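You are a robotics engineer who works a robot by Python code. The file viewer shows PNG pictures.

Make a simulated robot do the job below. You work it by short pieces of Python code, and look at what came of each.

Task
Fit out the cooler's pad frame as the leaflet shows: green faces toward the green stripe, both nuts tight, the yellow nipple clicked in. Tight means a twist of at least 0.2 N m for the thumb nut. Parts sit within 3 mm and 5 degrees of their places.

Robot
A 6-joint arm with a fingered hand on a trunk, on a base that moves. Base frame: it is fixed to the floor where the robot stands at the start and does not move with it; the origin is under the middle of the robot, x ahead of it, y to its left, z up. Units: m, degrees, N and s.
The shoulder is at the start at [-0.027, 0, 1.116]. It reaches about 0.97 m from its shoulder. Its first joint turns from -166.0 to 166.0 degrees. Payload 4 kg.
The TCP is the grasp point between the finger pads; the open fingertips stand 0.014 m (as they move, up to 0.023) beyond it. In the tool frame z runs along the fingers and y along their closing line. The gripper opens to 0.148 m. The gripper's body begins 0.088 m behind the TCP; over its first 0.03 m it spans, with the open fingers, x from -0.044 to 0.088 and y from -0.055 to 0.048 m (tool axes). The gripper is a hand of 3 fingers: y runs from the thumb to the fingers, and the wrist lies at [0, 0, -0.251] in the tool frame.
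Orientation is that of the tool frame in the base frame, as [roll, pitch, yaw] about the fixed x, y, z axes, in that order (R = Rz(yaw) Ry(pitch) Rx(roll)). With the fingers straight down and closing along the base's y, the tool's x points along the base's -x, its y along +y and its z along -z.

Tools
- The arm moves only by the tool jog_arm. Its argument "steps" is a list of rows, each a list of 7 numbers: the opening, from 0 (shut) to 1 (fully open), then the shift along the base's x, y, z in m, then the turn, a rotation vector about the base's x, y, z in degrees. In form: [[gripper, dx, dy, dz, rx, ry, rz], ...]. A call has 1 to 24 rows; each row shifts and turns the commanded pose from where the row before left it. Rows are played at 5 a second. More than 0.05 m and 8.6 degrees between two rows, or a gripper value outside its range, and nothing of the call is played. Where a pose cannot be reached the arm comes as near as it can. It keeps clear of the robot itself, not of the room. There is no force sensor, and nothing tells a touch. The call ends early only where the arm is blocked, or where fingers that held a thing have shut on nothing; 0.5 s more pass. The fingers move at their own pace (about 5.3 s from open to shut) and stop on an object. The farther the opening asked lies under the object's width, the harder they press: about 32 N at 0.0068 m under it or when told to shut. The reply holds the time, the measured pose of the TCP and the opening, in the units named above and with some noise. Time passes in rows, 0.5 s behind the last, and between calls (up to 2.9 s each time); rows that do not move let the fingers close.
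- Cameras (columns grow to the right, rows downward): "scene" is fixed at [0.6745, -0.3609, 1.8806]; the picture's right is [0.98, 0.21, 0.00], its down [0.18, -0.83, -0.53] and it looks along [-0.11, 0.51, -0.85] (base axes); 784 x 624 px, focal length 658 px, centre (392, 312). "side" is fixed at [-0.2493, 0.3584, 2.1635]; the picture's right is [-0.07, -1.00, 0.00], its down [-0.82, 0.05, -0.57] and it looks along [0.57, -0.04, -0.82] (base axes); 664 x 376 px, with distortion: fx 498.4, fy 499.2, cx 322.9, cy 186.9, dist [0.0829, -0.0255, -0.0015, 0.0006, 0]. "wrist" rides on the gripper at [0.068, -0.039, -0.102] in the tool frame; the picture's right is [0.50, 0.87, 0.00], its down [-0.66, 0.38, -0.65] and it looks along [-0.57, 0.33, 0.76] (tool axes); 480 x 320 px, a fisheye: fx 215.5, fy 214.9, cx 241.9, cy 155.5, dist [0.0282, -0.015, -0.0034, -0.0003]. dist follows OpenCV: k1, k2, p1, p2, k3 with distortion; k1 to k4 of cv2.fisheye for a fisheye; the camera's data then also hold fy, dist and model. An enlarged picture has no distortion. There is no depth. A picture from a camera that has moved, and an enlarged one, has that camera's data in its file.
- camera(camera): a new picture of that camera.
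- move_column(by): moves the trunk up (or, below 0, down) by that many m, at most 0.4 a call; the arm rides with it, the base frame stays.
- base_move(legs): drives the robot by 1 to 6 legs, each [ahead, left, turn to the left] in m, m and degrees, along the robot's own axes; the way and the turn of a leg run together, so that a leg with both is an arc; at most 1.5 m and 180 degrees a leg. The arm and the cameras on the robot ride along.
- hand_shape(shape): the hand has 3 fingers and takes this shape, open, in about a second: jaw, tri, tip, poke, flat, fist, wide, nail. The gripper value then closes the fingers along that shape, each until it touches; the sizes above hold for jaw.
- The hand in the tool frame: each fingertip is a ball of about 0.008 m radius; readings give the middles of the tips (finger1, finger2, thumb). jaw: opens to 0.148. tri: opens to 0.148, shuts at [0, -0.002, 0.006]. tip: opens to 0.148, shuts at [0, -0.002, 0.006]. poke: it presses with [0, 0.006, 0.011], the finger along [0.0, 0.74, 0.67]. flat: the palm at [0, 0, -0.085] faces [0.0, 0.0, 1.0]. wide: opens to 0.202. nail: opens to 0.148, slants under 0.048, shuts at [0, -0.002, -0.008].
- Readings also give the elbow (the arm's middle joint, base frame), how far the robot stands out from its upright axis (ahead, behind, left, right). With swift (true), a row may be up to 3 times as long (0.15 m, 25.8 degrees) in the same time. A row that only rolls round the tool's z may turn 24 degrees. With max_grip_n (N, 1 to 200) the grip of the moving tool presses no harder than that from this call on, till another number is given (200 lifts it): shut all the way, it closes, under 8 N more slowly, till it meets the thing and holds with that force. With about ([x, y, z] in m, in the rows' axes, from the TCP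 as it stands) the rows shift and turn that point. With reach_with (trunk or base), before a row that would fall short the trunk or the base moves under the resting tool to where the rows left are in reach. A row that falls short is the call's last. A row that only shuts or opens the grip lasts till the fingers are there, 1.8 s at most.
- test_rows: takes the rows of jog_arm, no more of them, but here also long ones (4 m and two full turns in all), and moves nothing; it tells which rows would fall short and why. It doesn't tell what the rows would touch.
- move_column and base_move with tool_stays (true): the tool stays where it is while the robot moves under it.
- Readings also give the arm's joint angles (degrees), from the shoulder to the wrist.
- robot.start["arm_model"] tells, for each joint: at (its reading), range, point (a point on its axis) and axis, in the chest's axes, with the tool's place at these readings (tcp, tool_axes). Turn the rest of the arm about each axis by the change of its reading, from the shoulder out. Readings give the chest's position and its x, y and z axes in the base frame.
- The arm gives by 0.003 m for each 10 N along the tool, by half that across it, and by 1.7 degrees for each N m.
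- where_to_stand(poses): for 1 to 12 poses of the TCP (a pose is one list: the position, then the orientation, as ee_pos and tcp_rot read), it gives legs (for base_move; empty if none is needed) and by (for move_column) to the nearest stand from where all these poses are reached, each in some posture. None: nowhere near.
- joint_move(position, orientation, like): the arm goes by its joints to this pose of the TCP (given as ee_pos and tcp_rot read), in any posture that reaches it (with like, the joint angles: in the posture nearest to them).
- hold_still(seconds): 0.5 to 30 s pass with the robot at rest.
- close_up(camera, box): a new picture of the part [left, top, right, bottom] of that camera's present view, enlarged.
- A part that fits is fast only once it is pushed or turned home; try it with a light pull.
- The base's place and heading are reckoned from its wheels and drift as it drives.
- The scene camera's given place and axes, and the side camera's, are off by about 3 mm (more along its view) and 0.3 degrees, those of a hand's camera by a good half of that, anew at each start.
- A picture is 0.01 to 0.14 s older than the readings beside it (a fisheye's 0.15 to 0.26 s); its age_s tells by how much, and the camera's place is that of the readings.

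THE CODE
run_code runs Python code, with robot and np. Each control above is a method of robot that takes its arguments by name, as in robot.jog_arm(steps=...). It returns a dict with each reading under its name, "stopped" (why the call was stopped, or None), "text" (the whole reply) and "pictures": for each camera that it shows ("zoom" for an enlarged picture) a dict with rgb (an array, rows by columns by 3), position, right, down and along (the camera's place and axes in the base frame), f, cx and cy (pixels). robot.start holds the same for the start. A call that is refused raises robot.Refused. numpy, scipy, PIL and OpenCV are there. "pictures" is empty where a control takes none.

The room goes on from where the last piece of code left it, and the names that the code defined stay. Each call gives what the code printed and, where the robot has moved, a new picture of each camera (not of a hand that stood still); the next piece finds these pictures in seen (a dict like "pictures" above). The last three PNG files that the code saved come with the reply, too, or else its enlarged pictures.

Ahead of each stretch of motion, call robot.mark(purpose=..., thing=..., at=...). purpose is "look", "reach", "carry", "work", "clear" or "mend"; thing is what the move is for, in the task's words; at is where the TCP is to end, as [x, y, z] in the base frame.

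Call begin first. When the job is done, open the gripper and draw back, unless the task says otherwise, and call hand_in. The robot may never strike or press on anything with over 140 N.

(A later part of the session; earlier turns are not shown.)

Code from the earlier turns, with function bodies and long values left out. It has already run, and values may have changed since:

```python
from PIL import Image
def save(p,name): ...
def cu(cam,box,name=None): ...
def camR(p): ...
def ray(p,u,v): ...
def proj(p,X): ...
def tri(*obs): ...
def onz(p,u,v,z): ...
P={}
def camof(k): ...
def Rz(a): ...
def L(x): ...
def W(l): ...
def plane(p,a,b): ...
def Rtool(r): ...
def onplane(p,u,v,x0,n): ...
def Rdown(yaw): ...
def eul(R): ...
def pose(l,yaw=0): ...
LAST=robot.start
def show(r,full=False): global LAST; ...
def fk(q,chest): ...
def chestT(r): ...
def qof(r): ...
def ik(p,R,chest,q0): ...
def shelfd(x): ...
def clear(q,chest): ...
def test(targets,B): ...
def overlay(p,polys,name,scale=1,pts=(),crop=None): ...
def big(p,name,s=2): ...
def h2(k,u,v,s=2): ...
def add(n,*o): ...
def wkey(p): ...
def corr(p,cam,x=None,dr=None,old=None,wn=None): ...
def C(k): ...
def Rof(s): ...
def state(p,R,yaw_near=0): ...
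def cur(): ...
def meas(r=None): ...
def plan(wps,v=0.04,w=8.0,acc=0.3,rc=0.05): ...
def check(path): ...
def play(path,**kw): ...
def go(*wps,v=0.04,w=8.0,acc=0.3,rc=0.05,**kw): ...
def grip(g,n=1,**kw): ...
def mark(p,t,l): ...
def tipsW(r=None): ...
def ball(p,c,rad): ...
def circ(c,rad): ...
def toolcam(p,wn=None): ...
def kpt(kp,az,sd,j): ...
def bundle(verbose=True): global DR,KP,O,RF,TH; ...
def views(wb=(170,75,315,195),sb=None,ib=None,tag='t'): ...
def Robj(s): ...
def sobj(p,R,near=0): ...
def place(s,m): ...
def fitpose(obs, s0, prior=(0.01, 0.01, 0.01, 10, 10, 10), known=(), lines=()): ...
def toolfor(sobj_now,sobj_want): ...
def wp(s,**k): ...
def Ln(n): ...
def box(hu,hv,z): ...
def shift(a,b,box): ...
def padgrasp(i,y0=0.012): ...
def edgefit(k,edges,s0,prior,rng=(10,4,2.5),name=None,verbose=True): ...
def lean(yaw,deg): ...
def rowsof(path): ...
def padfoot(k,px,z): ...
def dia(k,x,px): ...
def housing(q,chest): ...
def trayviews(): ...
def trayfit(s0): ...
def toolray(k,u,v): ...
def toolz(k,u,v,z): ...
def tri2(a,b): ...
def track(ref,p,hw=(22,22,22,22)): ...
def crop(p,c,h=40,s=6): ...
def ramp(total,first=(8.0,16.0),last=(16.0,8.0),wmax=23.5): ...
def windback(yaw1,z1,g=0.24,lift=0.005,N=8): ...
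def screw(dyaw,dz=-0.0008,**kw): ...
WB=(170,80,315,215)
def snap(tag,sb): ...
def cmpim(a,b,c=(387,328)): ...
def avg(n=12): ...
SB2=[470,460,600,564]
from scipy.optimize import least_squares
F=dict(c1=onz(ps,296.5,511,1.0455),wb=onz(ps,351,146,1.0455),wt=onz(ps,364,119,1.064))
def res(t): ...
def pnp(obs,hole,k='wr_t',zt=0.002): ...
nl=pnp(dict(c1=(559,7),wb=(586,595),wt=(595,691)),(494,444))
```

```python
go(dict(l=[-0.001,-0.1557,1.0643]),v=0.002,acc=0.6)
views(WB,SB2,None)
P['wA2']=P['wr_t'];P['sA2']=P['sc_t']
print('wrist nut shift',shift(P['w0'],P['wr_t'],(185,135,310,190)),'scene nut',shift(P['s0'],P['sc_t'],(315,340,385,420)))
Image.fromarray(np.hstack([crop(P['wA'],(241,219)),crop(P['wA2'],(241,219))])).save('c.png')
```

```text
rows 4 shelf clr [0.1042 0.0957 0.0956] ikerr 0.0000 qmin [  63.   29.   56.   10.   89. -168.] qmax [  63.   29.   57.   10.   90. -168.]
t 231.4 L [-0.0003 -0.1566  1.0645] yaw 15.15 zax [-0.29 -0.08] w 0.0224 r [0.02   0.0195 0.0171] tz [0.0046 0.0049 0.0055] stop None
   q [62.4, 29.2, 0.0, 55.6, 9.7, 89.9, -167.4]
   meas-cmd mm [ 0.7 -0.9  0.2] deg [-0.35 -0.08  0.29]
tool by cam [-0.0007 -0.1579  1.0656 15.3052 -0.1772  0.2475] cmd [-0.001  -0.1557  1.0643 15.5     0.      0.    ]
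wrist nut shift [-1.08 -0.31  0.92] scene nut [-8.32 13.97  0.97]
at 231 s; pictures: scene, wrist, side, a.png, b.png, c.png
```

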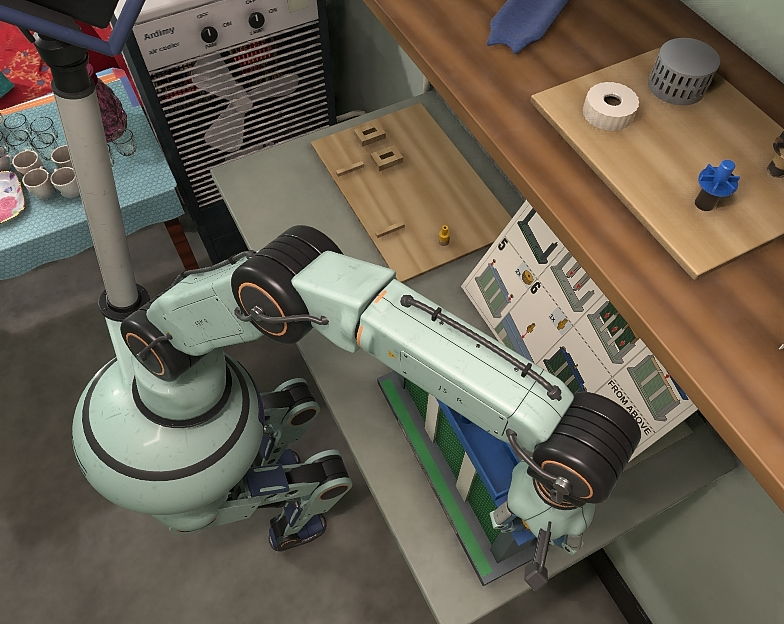

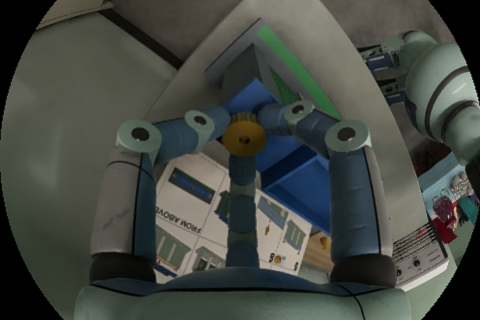

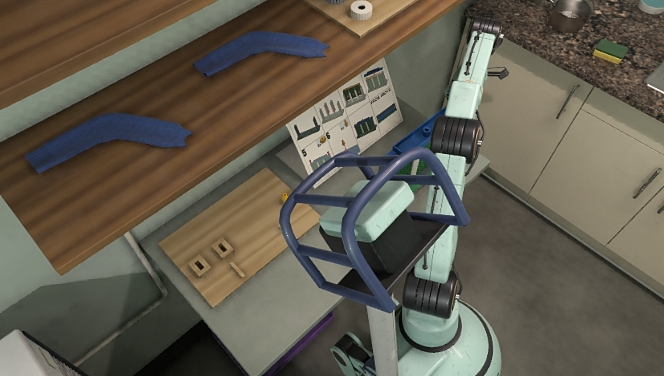

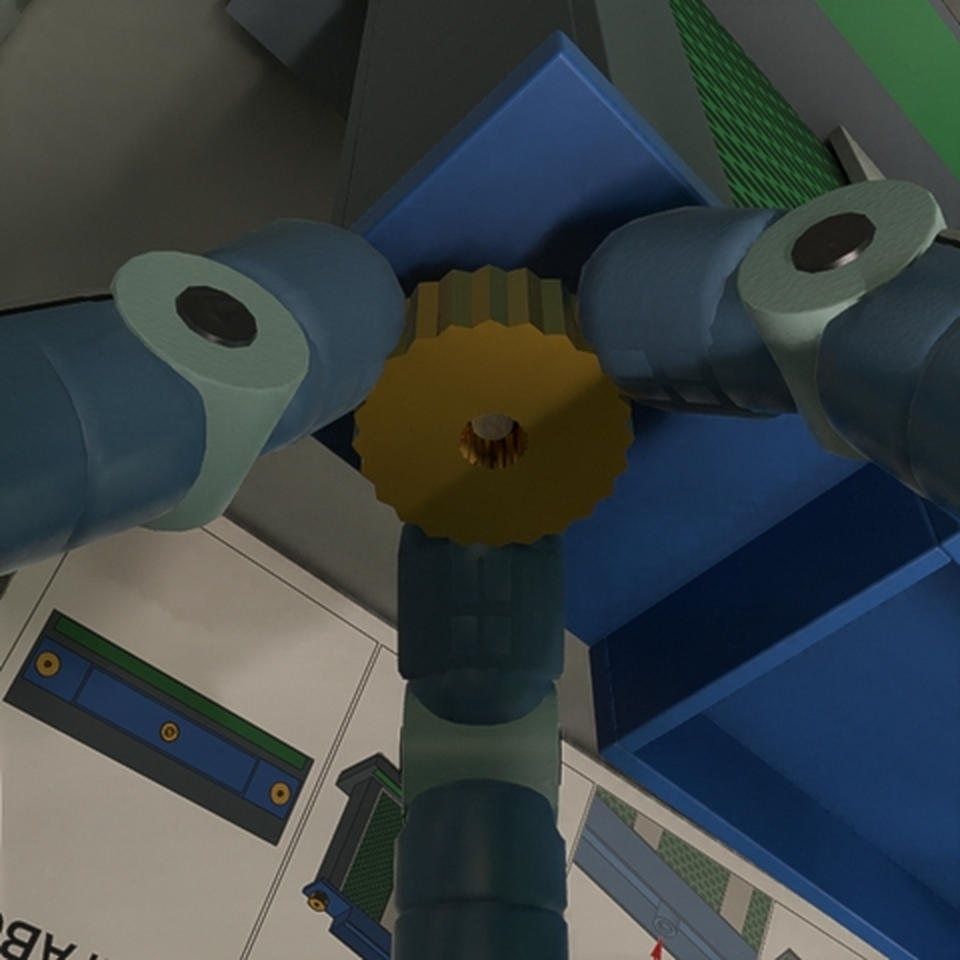

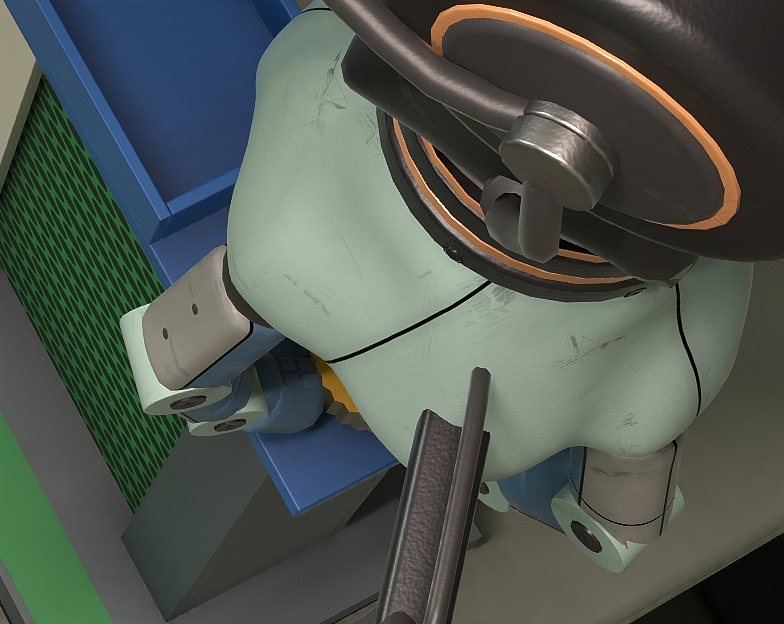

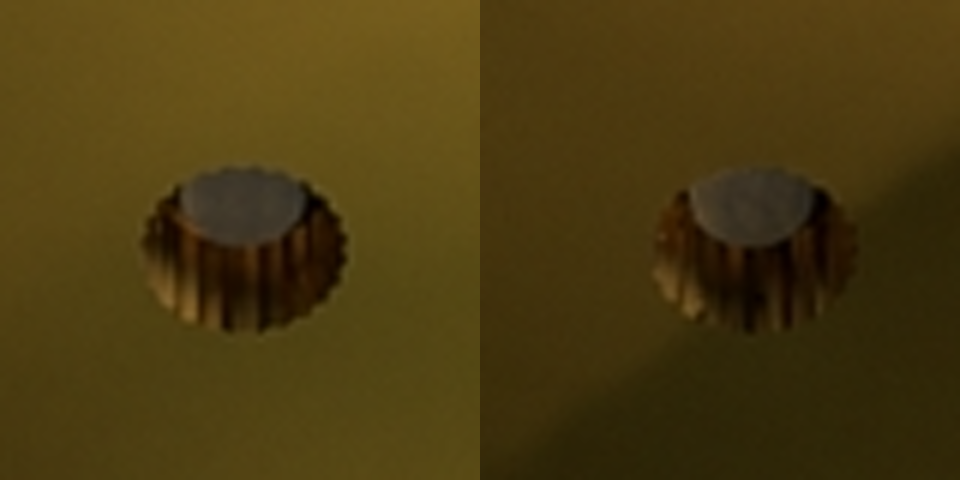

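```python
def cmpw(a,b):
    Image.fromarray(np.hstack([crop(P['w'+a],(241,219)),crop(P['w'+b],(241,219))])).save('a.png')
    Image.fromarray(np.hstack([crop(P['w'+a],(241,200),120,3),crop(P['w'+b],(241,200),120,3)])).save('b.png')
    big(P['w'+b],'c.png')
    print('tray',shift(P['sc_s2'],P['s'+b],(20,10,120,120)))
mark('work','second thumb nut',[0.0001,-0.157,1.062])
screw(-334,dz=-0.0005)
snap('B2',SB2);cmpw('A2','B2')
```

```text
rows 17 shelf clr [0.1065 0.0984 0.0983] ikerr 0.0000 qmin [  63.   29.   57.   10.   89. -160.] qmax [ 63.  29.  57.  10.  89. 166.]
t 235.2 L [ 0.0005 -0.157   1.0657] yaw 41.45 zax [-0.15 -0.13] w 0.0225 r [0.0189 0.0199 0.0171] tz [0.0048 0.0061 0.0055] stop None
   q [62.5, 29.1, 0.0, 56.0, 9.9, 89.5, 166.3]
   meas-cmd mm [ 1.5 -1.3  1.9] deg [-0.05 -0.13  0.15]
B2 tool by cam [   0.0001   -0.1571    1.0647 -318.5531   -0.1184    0.0477] cmd [  -0.001    -0.1557    1.0638 -318.5       0.        0.    ]
tray [0.05 0.01 0.95]
at 235 s; pictures: scene, wrist, side, a.png, b.png, c.png
```

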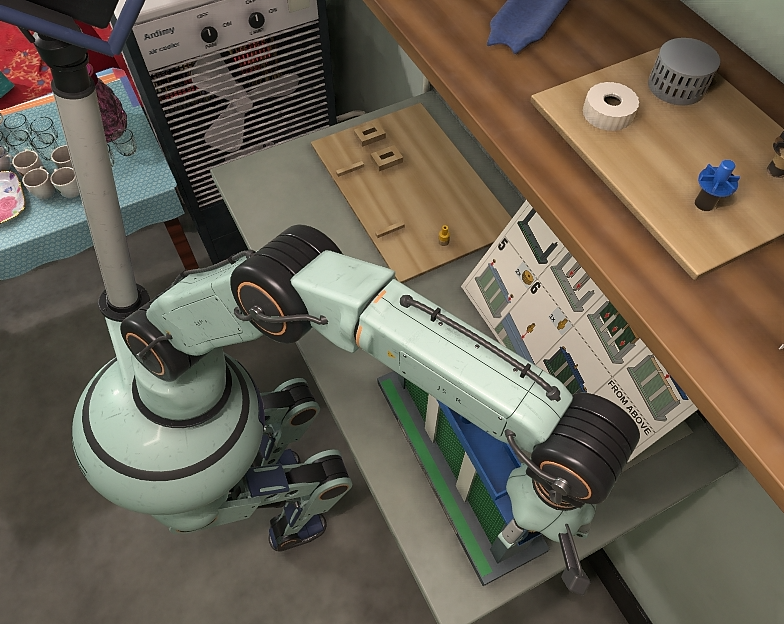

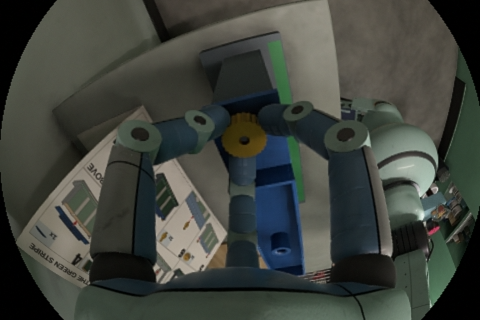

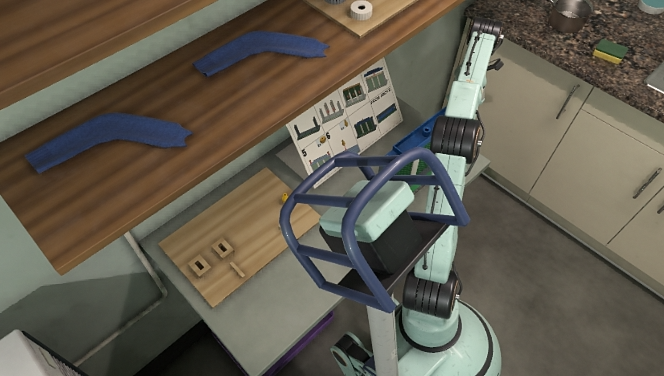

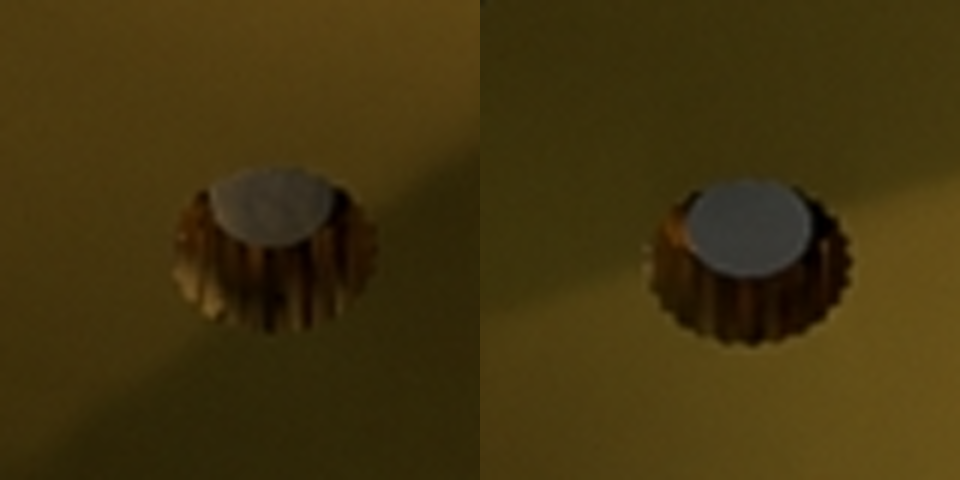

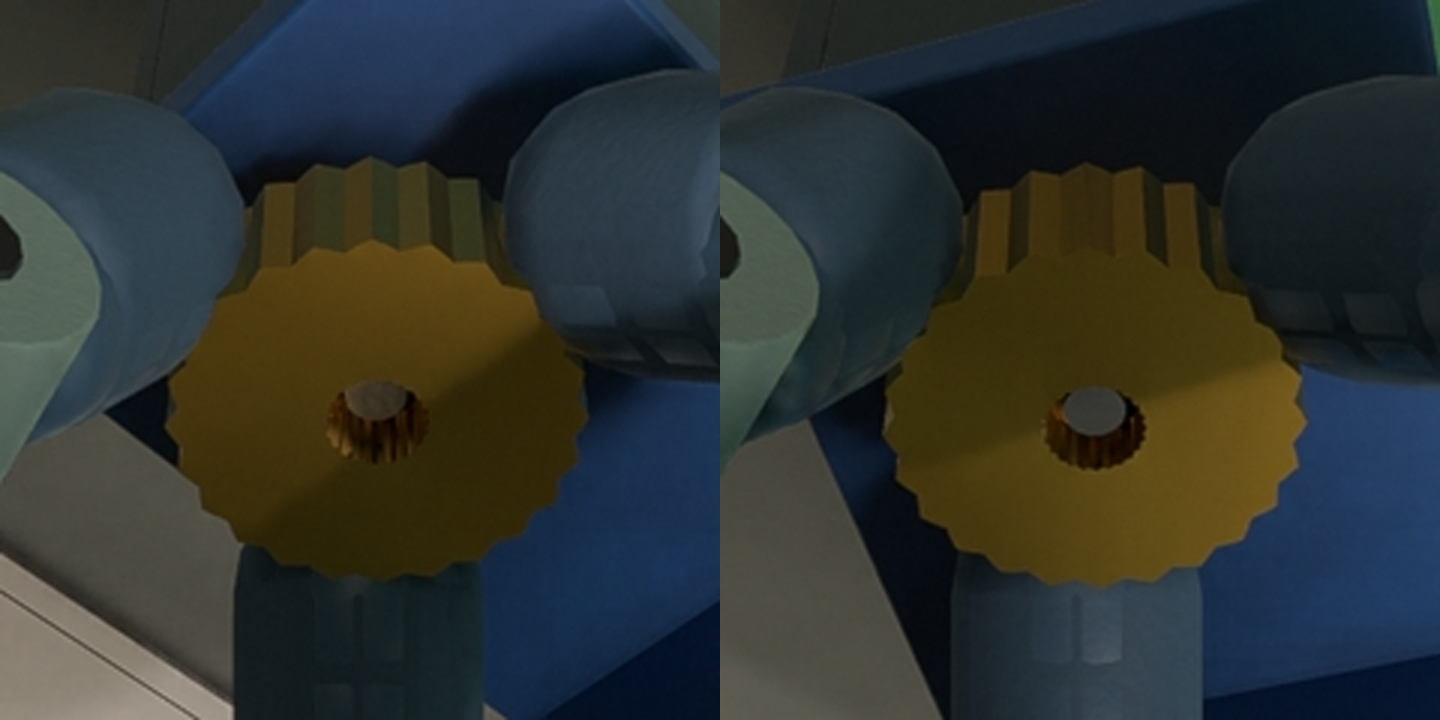

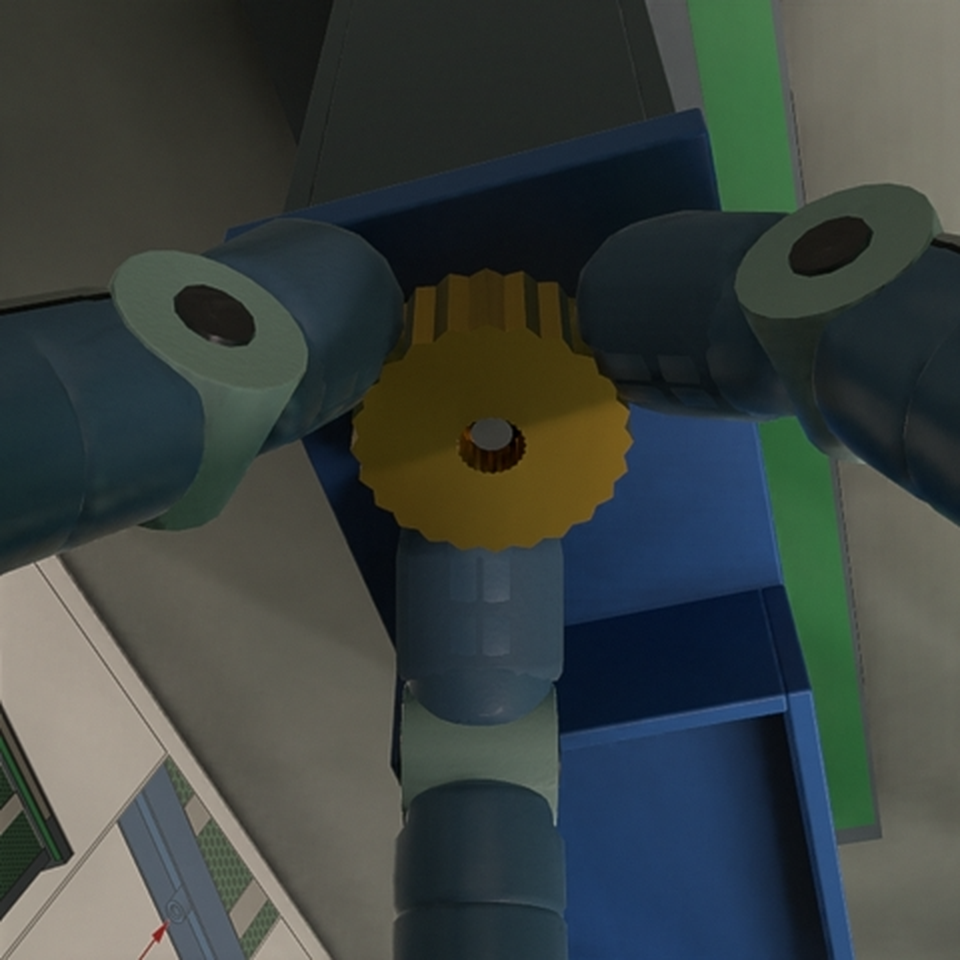

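```python
def windback2(yaw1,z1,g=0.23,zt=1.069,N=8,uv=None):
    s=np.append(cur(),0.195);path=[s.copy()]
    ds=ramp(yaw1-s[3],(3,8.4,16),(16,8.4,5));z0=s[2]
    for i,d in enumerate(ds):
        s=s.copy();s[3]+=d
        if i==0: s[2]=z0+0.7*(zt-z0)
        if i==1: s[2]=zt;s[6]=g
        if i>=len(ds)-2:
            s[2]=zt+(z1-zt)*(i-len(ds)+3)/2
            if uv is not None: s[:2]=uv
        path.append(s)
    s=s.copy();s[6]=0;path.append(s)
    m,em,qs=check(path);assert np.abs(qs[:,5]).max()<171 and len(path)<=24
    return play(path,max_grip_n=N)
r=windback2(15.5,1.0650,zt=1.069)
snap('C2',SB2)
assert not r['stopped'] and r['grip_width']<0.026
r=screw(-334,dz=-0.0007)
snap('D2',SB2)
assert not r['stopped']
r=windback2(15.5,1.0640,zt=1.069)
snap('E2',SB2)
assert not r['stopped'] and r['grip_width']<0.026
r=screw(-334,dz=-0.0007)
snap('F2',SB2);cmpw('E2','F2')
Image.fromarray(np.vstack([np.hstack([crop(P['w'+a],(241,219)),crop(P['w'+b],(241,219))]) for a,b in(('C2','D2'),('E2','F2'))])).save('a.png')
```

```text
rows 20 shelf clr [0.1038 0.0953 0.0952] ikerr 0.0000 qmin [  63.   29.   56.   10.   89. -168.] qmax [ 63.  29.  57.  10.  90. 166.]
t 240.9 L [ 0.0009 -0.1586  1.0653] yaw 15.25 zax [-0.29 -0.08] w 0.023 r [0.0197 0.0199 0.0187] tz [0.005  0.0061 0.0065] stop None
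   q [62.3, 29.3, 0.0, 55.5, 9.7, 90.0, -167.4]
   meas-cmd mm [ 1.9 -2.9  0.3] deg [-0.25 -0.08  0.29]
C2 tool by cam [-0.001  -0.1567  1.0642 15.4526 -0.0186  0.2917] cmd [-0.001  -0.1557  1.065  15.5     0.      0.    ]
rows 17 shelf clr [0.1062 0.0981 0.098 ] ikerr 0.0000 qmin [  63.   29.   57.   10.   89. -160.] qmax [ 63.  29.  57.  10.  89. 166.]
t 244.7 L [ 0.0011 -0.1581  1.0635] yaw 41.25 zax [-0.08 -0.07] w 0.023 r [0.0196 0.0191 0.0165] tz [0.0058 0.0056 0.0047] stop None
   q [62.5, 29.2, 0.0, 55.8, 10.0, 89.6, 166.5]
   meas-cmd mm [ 2.1 -2.4 -0.8] deg [-0.25 -0.07  0.08]
D2 tool by cam [   0.0004   -0.1572    1.0646 -318.685     0.0282    0.0658] cmd [  -0.001    -0.1557    1.0643 -318.5       0.        0.    ]
rows 20 shelf clr [0.1038 0.0953 0.0952] ikerr 0.0000 qmin [  63.   29.   56.   10.   89. -168.] qmax [ 63.  29.  57.  10.  90. 166.]
t 250.3 L [-0.0006 -0.1567  1.0623] yaw 15.25 zax [-0.27  0.24] w 0.0229 r [0.02   0.0193 0.0183] tz [0.0061 0.006  0.0059] stop None
   q [62.5, 29.3, 0.0, 55.8, 9.9, 89.9, -167.5]
   meas-cmd mm [ 0.4 -1.  -1.7] deg [-0.25  0.24  0.27]
E2 tool by cam [-0.     -0.1573  1.0632 15.3036  0.2036  0.2681] cmd [-0.001  -0.1557  1.064  15.5     0.      0.    ]
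rows 17 shelf clr [0.1067 0.0987 0.0986] ikerr 0.0000 qmin [  63.   29.   57.   10.   89. -160.] qmax [ 63.  29.  57.  10.  89. 166.]
t 254.6 L [-0.0006 -0.1567  1.0619] yaw 41.35 zax [-0.21  0.08] w 0.0231 r [0.0186 0.0191 0.0181] tz [0.0054 0.0063 0.0046] stop None
   q [62.5, 29.2, 0.0, 56.1, 10.0, 89.6, 166.4]
   meas-cmd mm [ 0.4 -1.  -1.4] deg [-0.15  0.08  0.21]
F2 tool by cam [  -0.0005   -0.1555    1.063  -318.6448    0.1956    0.1213] cmd [  -0.001    -0.1557    1.0633 -318.5       0.        0.    ]
tray [0.08 0.01 0.95]
at 255 s; pictures: scene, wrist, side, b.png, c.png, a.png
```

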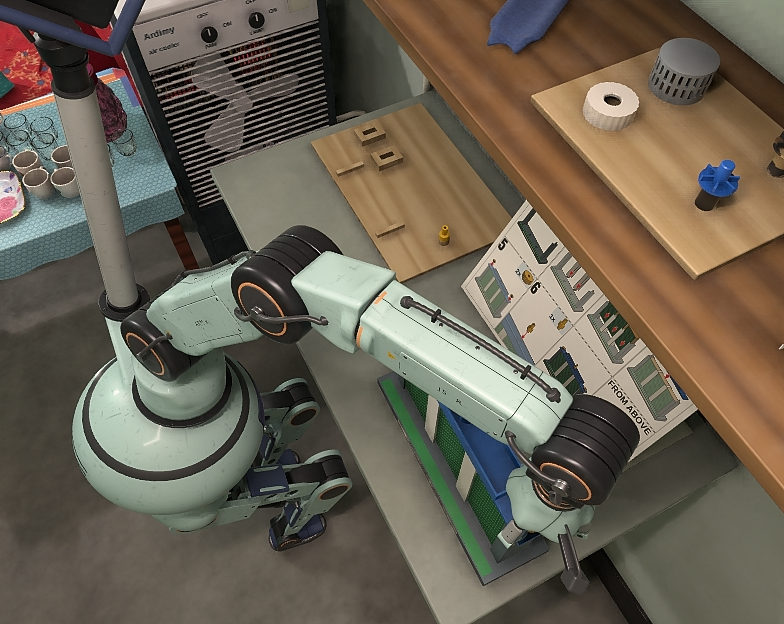

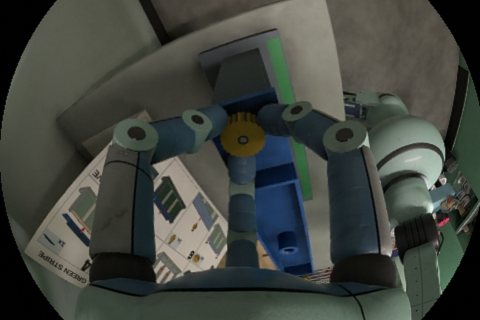

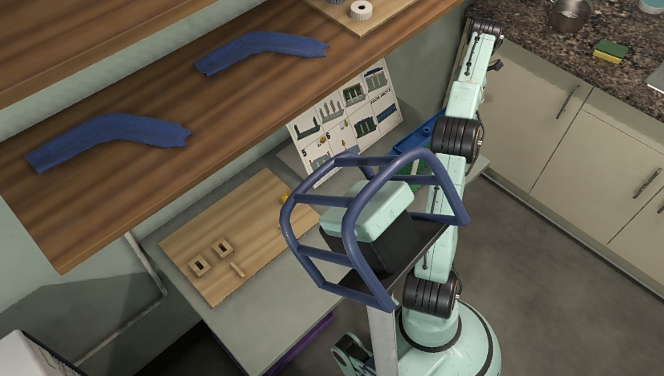

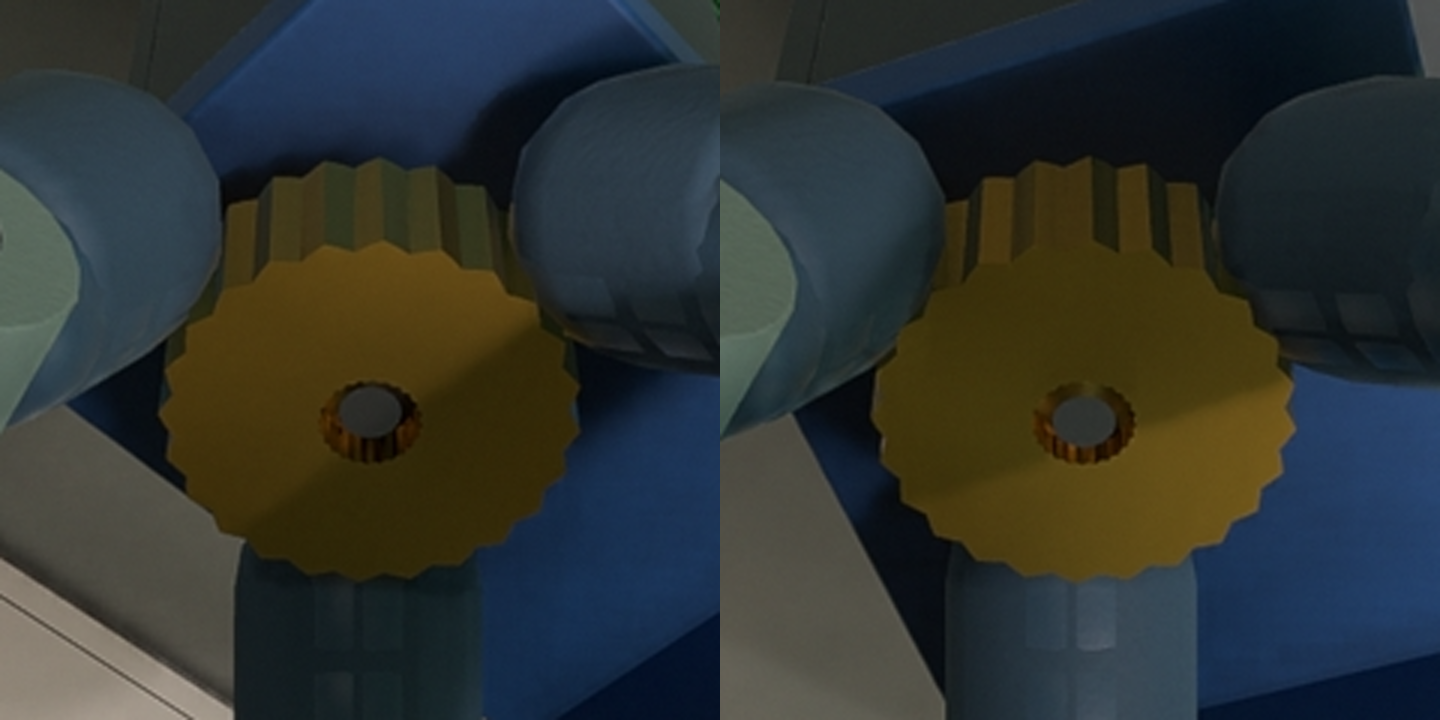

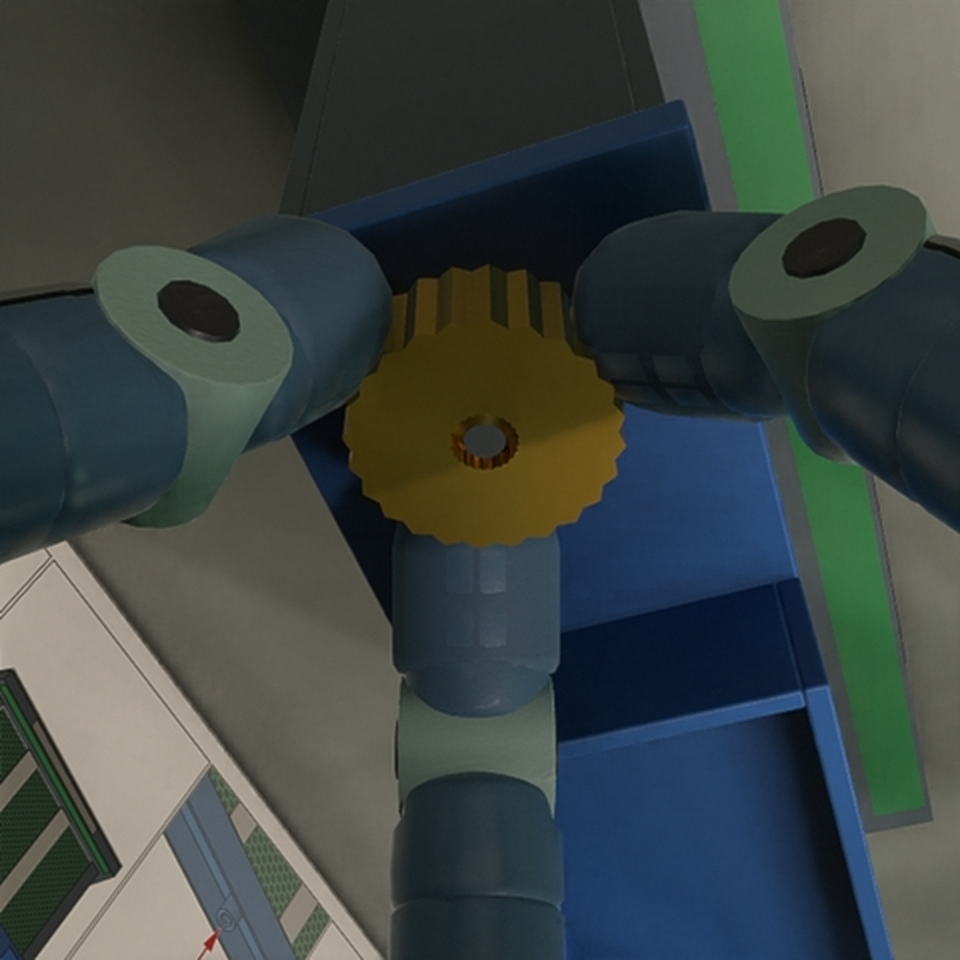

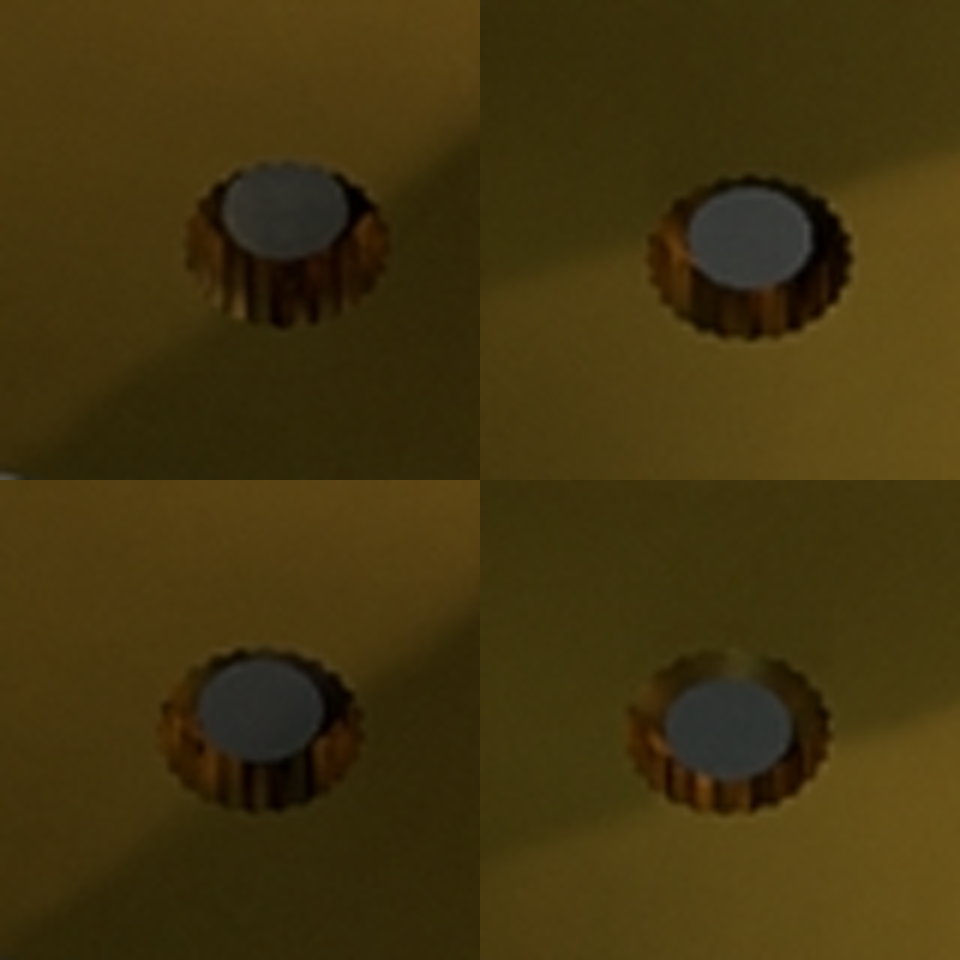

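```python
r=windback2(15.5,1.0638,zt=1.069)
snap('G2',SB2)
assert not r['stopped'] and r['grip_width']<0.026
r=screw(-334,dz=-0.0006)
snap('H2',SB2)
assert not r['stopped']
r=windback2(13,1.0626,zt=1.069,N=20)
snap('I2',SB2)
assert not r['stopped'] and r['grip_width']<0.026
r=screw(-165,dz=-0.0003)
snap('J2',SB2);cmpw('I2','J2')
print(LAST['fingertips'])
Image.fromarray(np.vstack([np.hstack([crop(P['w'+a],(241,219)),crop(P['w'+b],(241,219))]) for a,b in(('G2','H2'),('I2','J2'))])).save('a.png')
```

```text
rows 20 shelf clr [0.1038 0.0953 0.0952] ikerr 0.0000 qmin [  63.   29.   56.   10.   89. -168.] qmax [ 63.  29.  57.  10.  90. 166.]
t 260.9 L [-0.0009 -0.1579  1.0643] yaw 15.25 zax [-0.12  0.07] w 0.0221 r [0.0199 0.0198 0.0157] tz [0.0064 0.0064 0.0048] stop None
   q [62.6, 29.3, 0.0, 55.6, 9.9, 89.9, -167.6]
   meas-cmd mm [ 0.1 -2.2  0.5] deg [-0.25  0.07  0.12]
G2 tool by cam [-0.0009 -0.1577  1.064  15.2723  0.0826  0.1577] cmd [-0.001  -0.1557  1.0638 15.5     0.      0.    ]
rows 17 shelf clr [0.1068 0.0988 0.0987] ikerr 0.0000 qmin [  63.   29.   57.   10.   89. -160.] qmax [ 63.  29.  57.  10.  89. 166.]
t 264.6 L [-0.0006 -0.157   1.0639] yaw 41.35 zax [ 0.14 -0.01] w 0.0232 r [0.0184 0.0191 0.0171] tz [0.0048 0.0065 0.0044] stop None
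   q [62.6, 29.1, 0.0, 56.3, 10.3, 89.3, 166.2]
   meas-cmd mm [ 0.4 -1.3  0.7] deg [-0.15 -0.01 -0.14]
H2 tool by cam [  -0.       -0.1571    1.064  -318.6041    0.0761   -0.1428] cmd [  -0.001    -0.1557    1.0632 -318.5       0.        0.    ]
rows 20 shelf clr [0.1038 0.0953 0.0952] ikerr 0.0000 qmin [  63.   29.   56.   10.   89. -166.] qmax [ 63.  29.  57.  10.  90. 166.]
t 271.1 L [ 0.0006 -0.1592  1.0634] yaw 12.95 zax [ 0.22 -0.05] w 0.0201 r [0.0178 0.0191 0.0165] tz [0.0057 0.0065 0.0052] stop None
   q [62.6, 29.0, 0.0, 56.5, 10.3, 89.1, -165.4]
   meas-cmd mm [ 1.6 -3.5  0.8] deg [-0.05 -0.05 -0.22]
I2 tool by cam [ 0.0012 -0.1577  1.0629 12.9057  0.039  -0.2356] cmd [-0.001  -0.1557  1.0626 13.      0.      0.    ]
rows 9 shelf clr [0.1072 0.0994 0.0992] ikerr 0.0000 qmin [  63.   28.   58.   10.   89. -157.] qmax [63. 28. 58. 10. 89. -0.]
t 273.4 L [-0.0009 -0.1558  1.0624] yaw -151.85 zax [-0.01  0.45] w 0.0202 r [0.0188 0.0173 0.0165] tz [0.0047 0.0047 0.0052] stop None
   q [62.7, 28.8, 0.0, 57.0, 10.3, 89.3, -0.6]
   meas-cmd mm [ 0.1 -0.1  0.1] deg [0.15 0.45 0.01]
J2 tool by cam [  -0.0023   -0.1559    1.0618 -151.9285    0.3372   -0.0106] cmd [  -0.001    -0.1557    1.0623 -152.        0.        0.    ]
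tray [0.05 0.12 0.94]
[[0.017, 0.0081, 0.0047], [-0.0144, 0.0095, 0.0047], [-0.0002, -0.0165, 0.0052]]
at 273 s; pictures: scene, wrist, side, b.png, c.png, a.png
```

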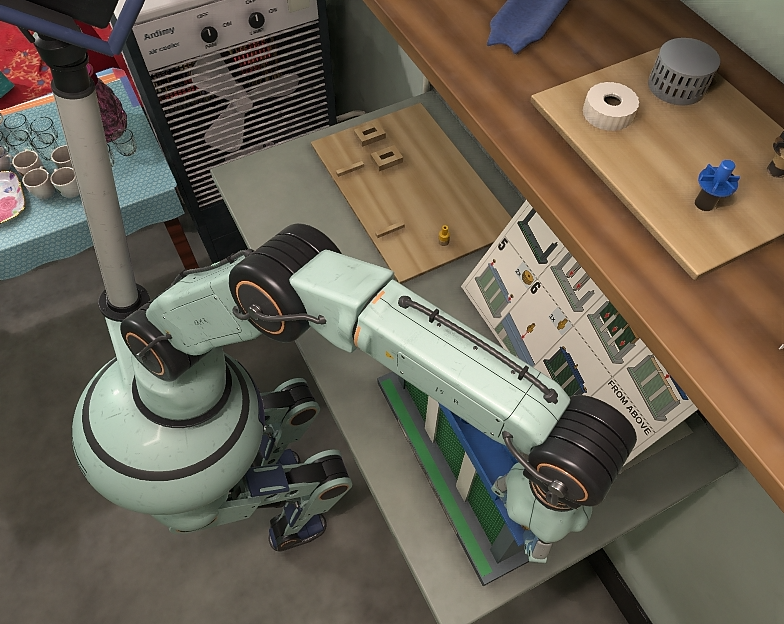

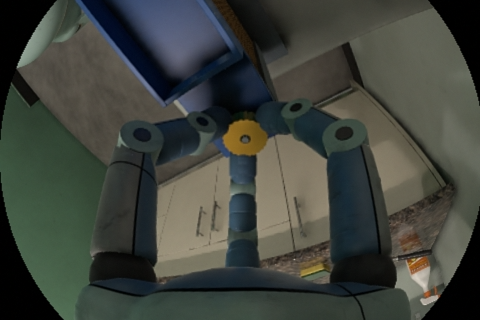

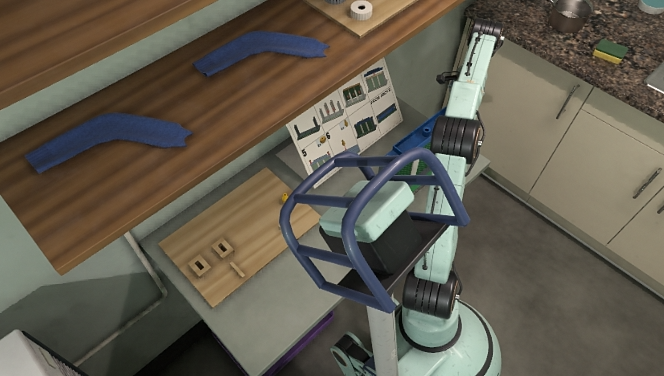

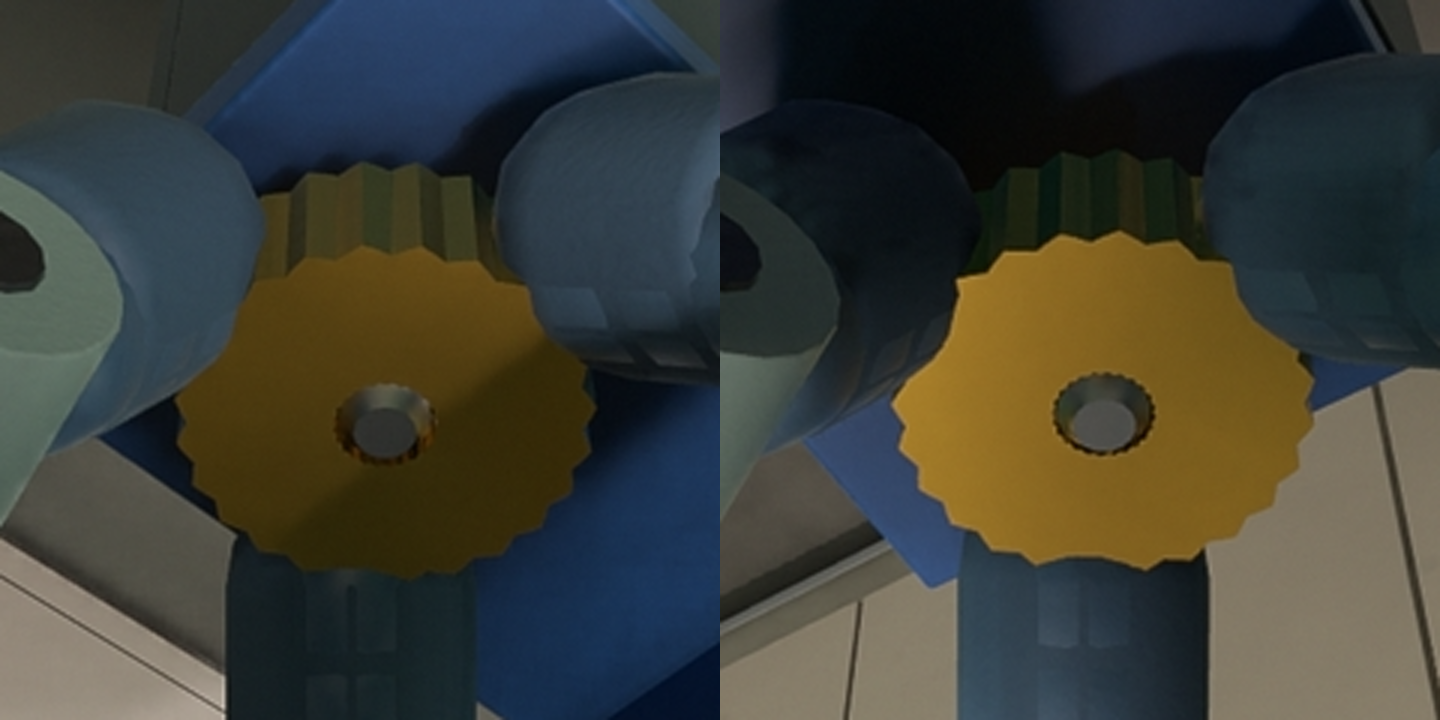

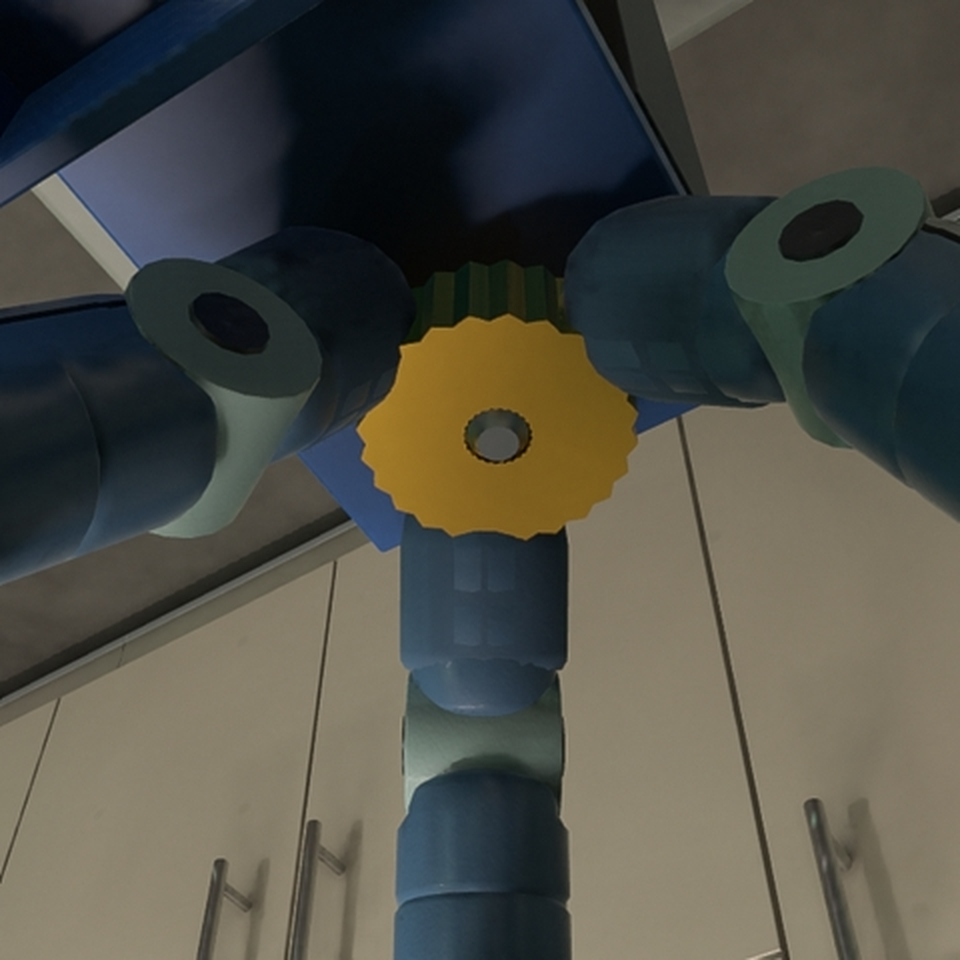

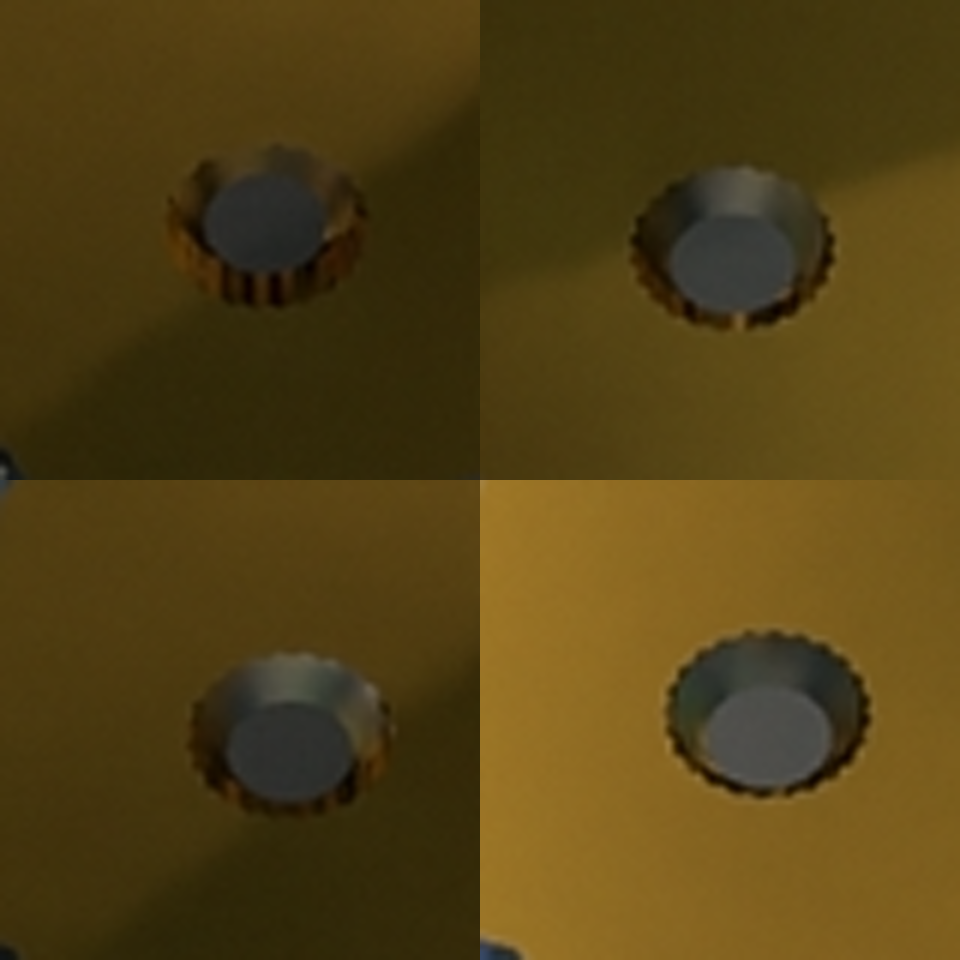

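```python
go(dict(yaw=-174,g=0),w=5.5,acc=0.6)
snap('K2',SB2);cmpw('J2','K2');print(LAST['text'])
```

```text
rows 5 shelf clr [0.1073 0.0994 0.0992] ikerr 0.0000 qmin [63. 28. 58. 10. 89.  3.] qmax [63. 28. 58. 10. 89. 22.]
t 274.7 L [-0.0004 -0.1551  1.0616] yaw -173.65 zax [0.18 0.22] w 0.0201 r [0.0188 0.0165 0.0165] tz [0.0047 0.006  0.0052] stop None
   q [62.6, 28.8, 0.0, 57.0, 10.3, 89.1, 21.2]
   meas-cmd mm [ 0.6  0.6 -0.7] deg [ 0.35  0.22 -0.18]
K2 tool by cam [  -0.0022   -0.1551    1.0618 -173.6183    0.1614   -0.1131] cmd [  -0.001    -0.1557    1.0623 -174.        0.        0.    ]
tray [0.07 0.15 0.94]
time: 274.7
ee_pos: [0.7956, -0.1259, 1.0616]
tcp_rot: [-179.8, -0.2, 44.2]
grip_width: 0.0201
shape: tri
fingertips: [[0.017, 0.0081, 0.0047], [-0.0144, 0.008, 0.006], [-0.0002, -0.0165, 0.0052]]
joint angles: [62.6, 28.8, 0.0, 57.0, 10.3, 89.1, 21.2]
elbow: [0.4794, 0.0092, 1.2819]
joints allow a turn about the tool's z of: [150.0, -190.0]
trunk travel left (down, up): [-0.147, 0.17]
robot x, y, heading: [0.2661, 0.087, 37.5]
stands out: [0.377, 0.316, 0.331, 0.545]
chest position: [0.2149, 0.0466, 1.0033]
chest axes: [[0.776, 0.5991, -0.197], [-0.6112, 0.7915, -0.0006], [0.1555, 0.1209, 0.9804]]
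at 275 s; pictures: scene, wrist, side, a.png, b.png, c.png
```

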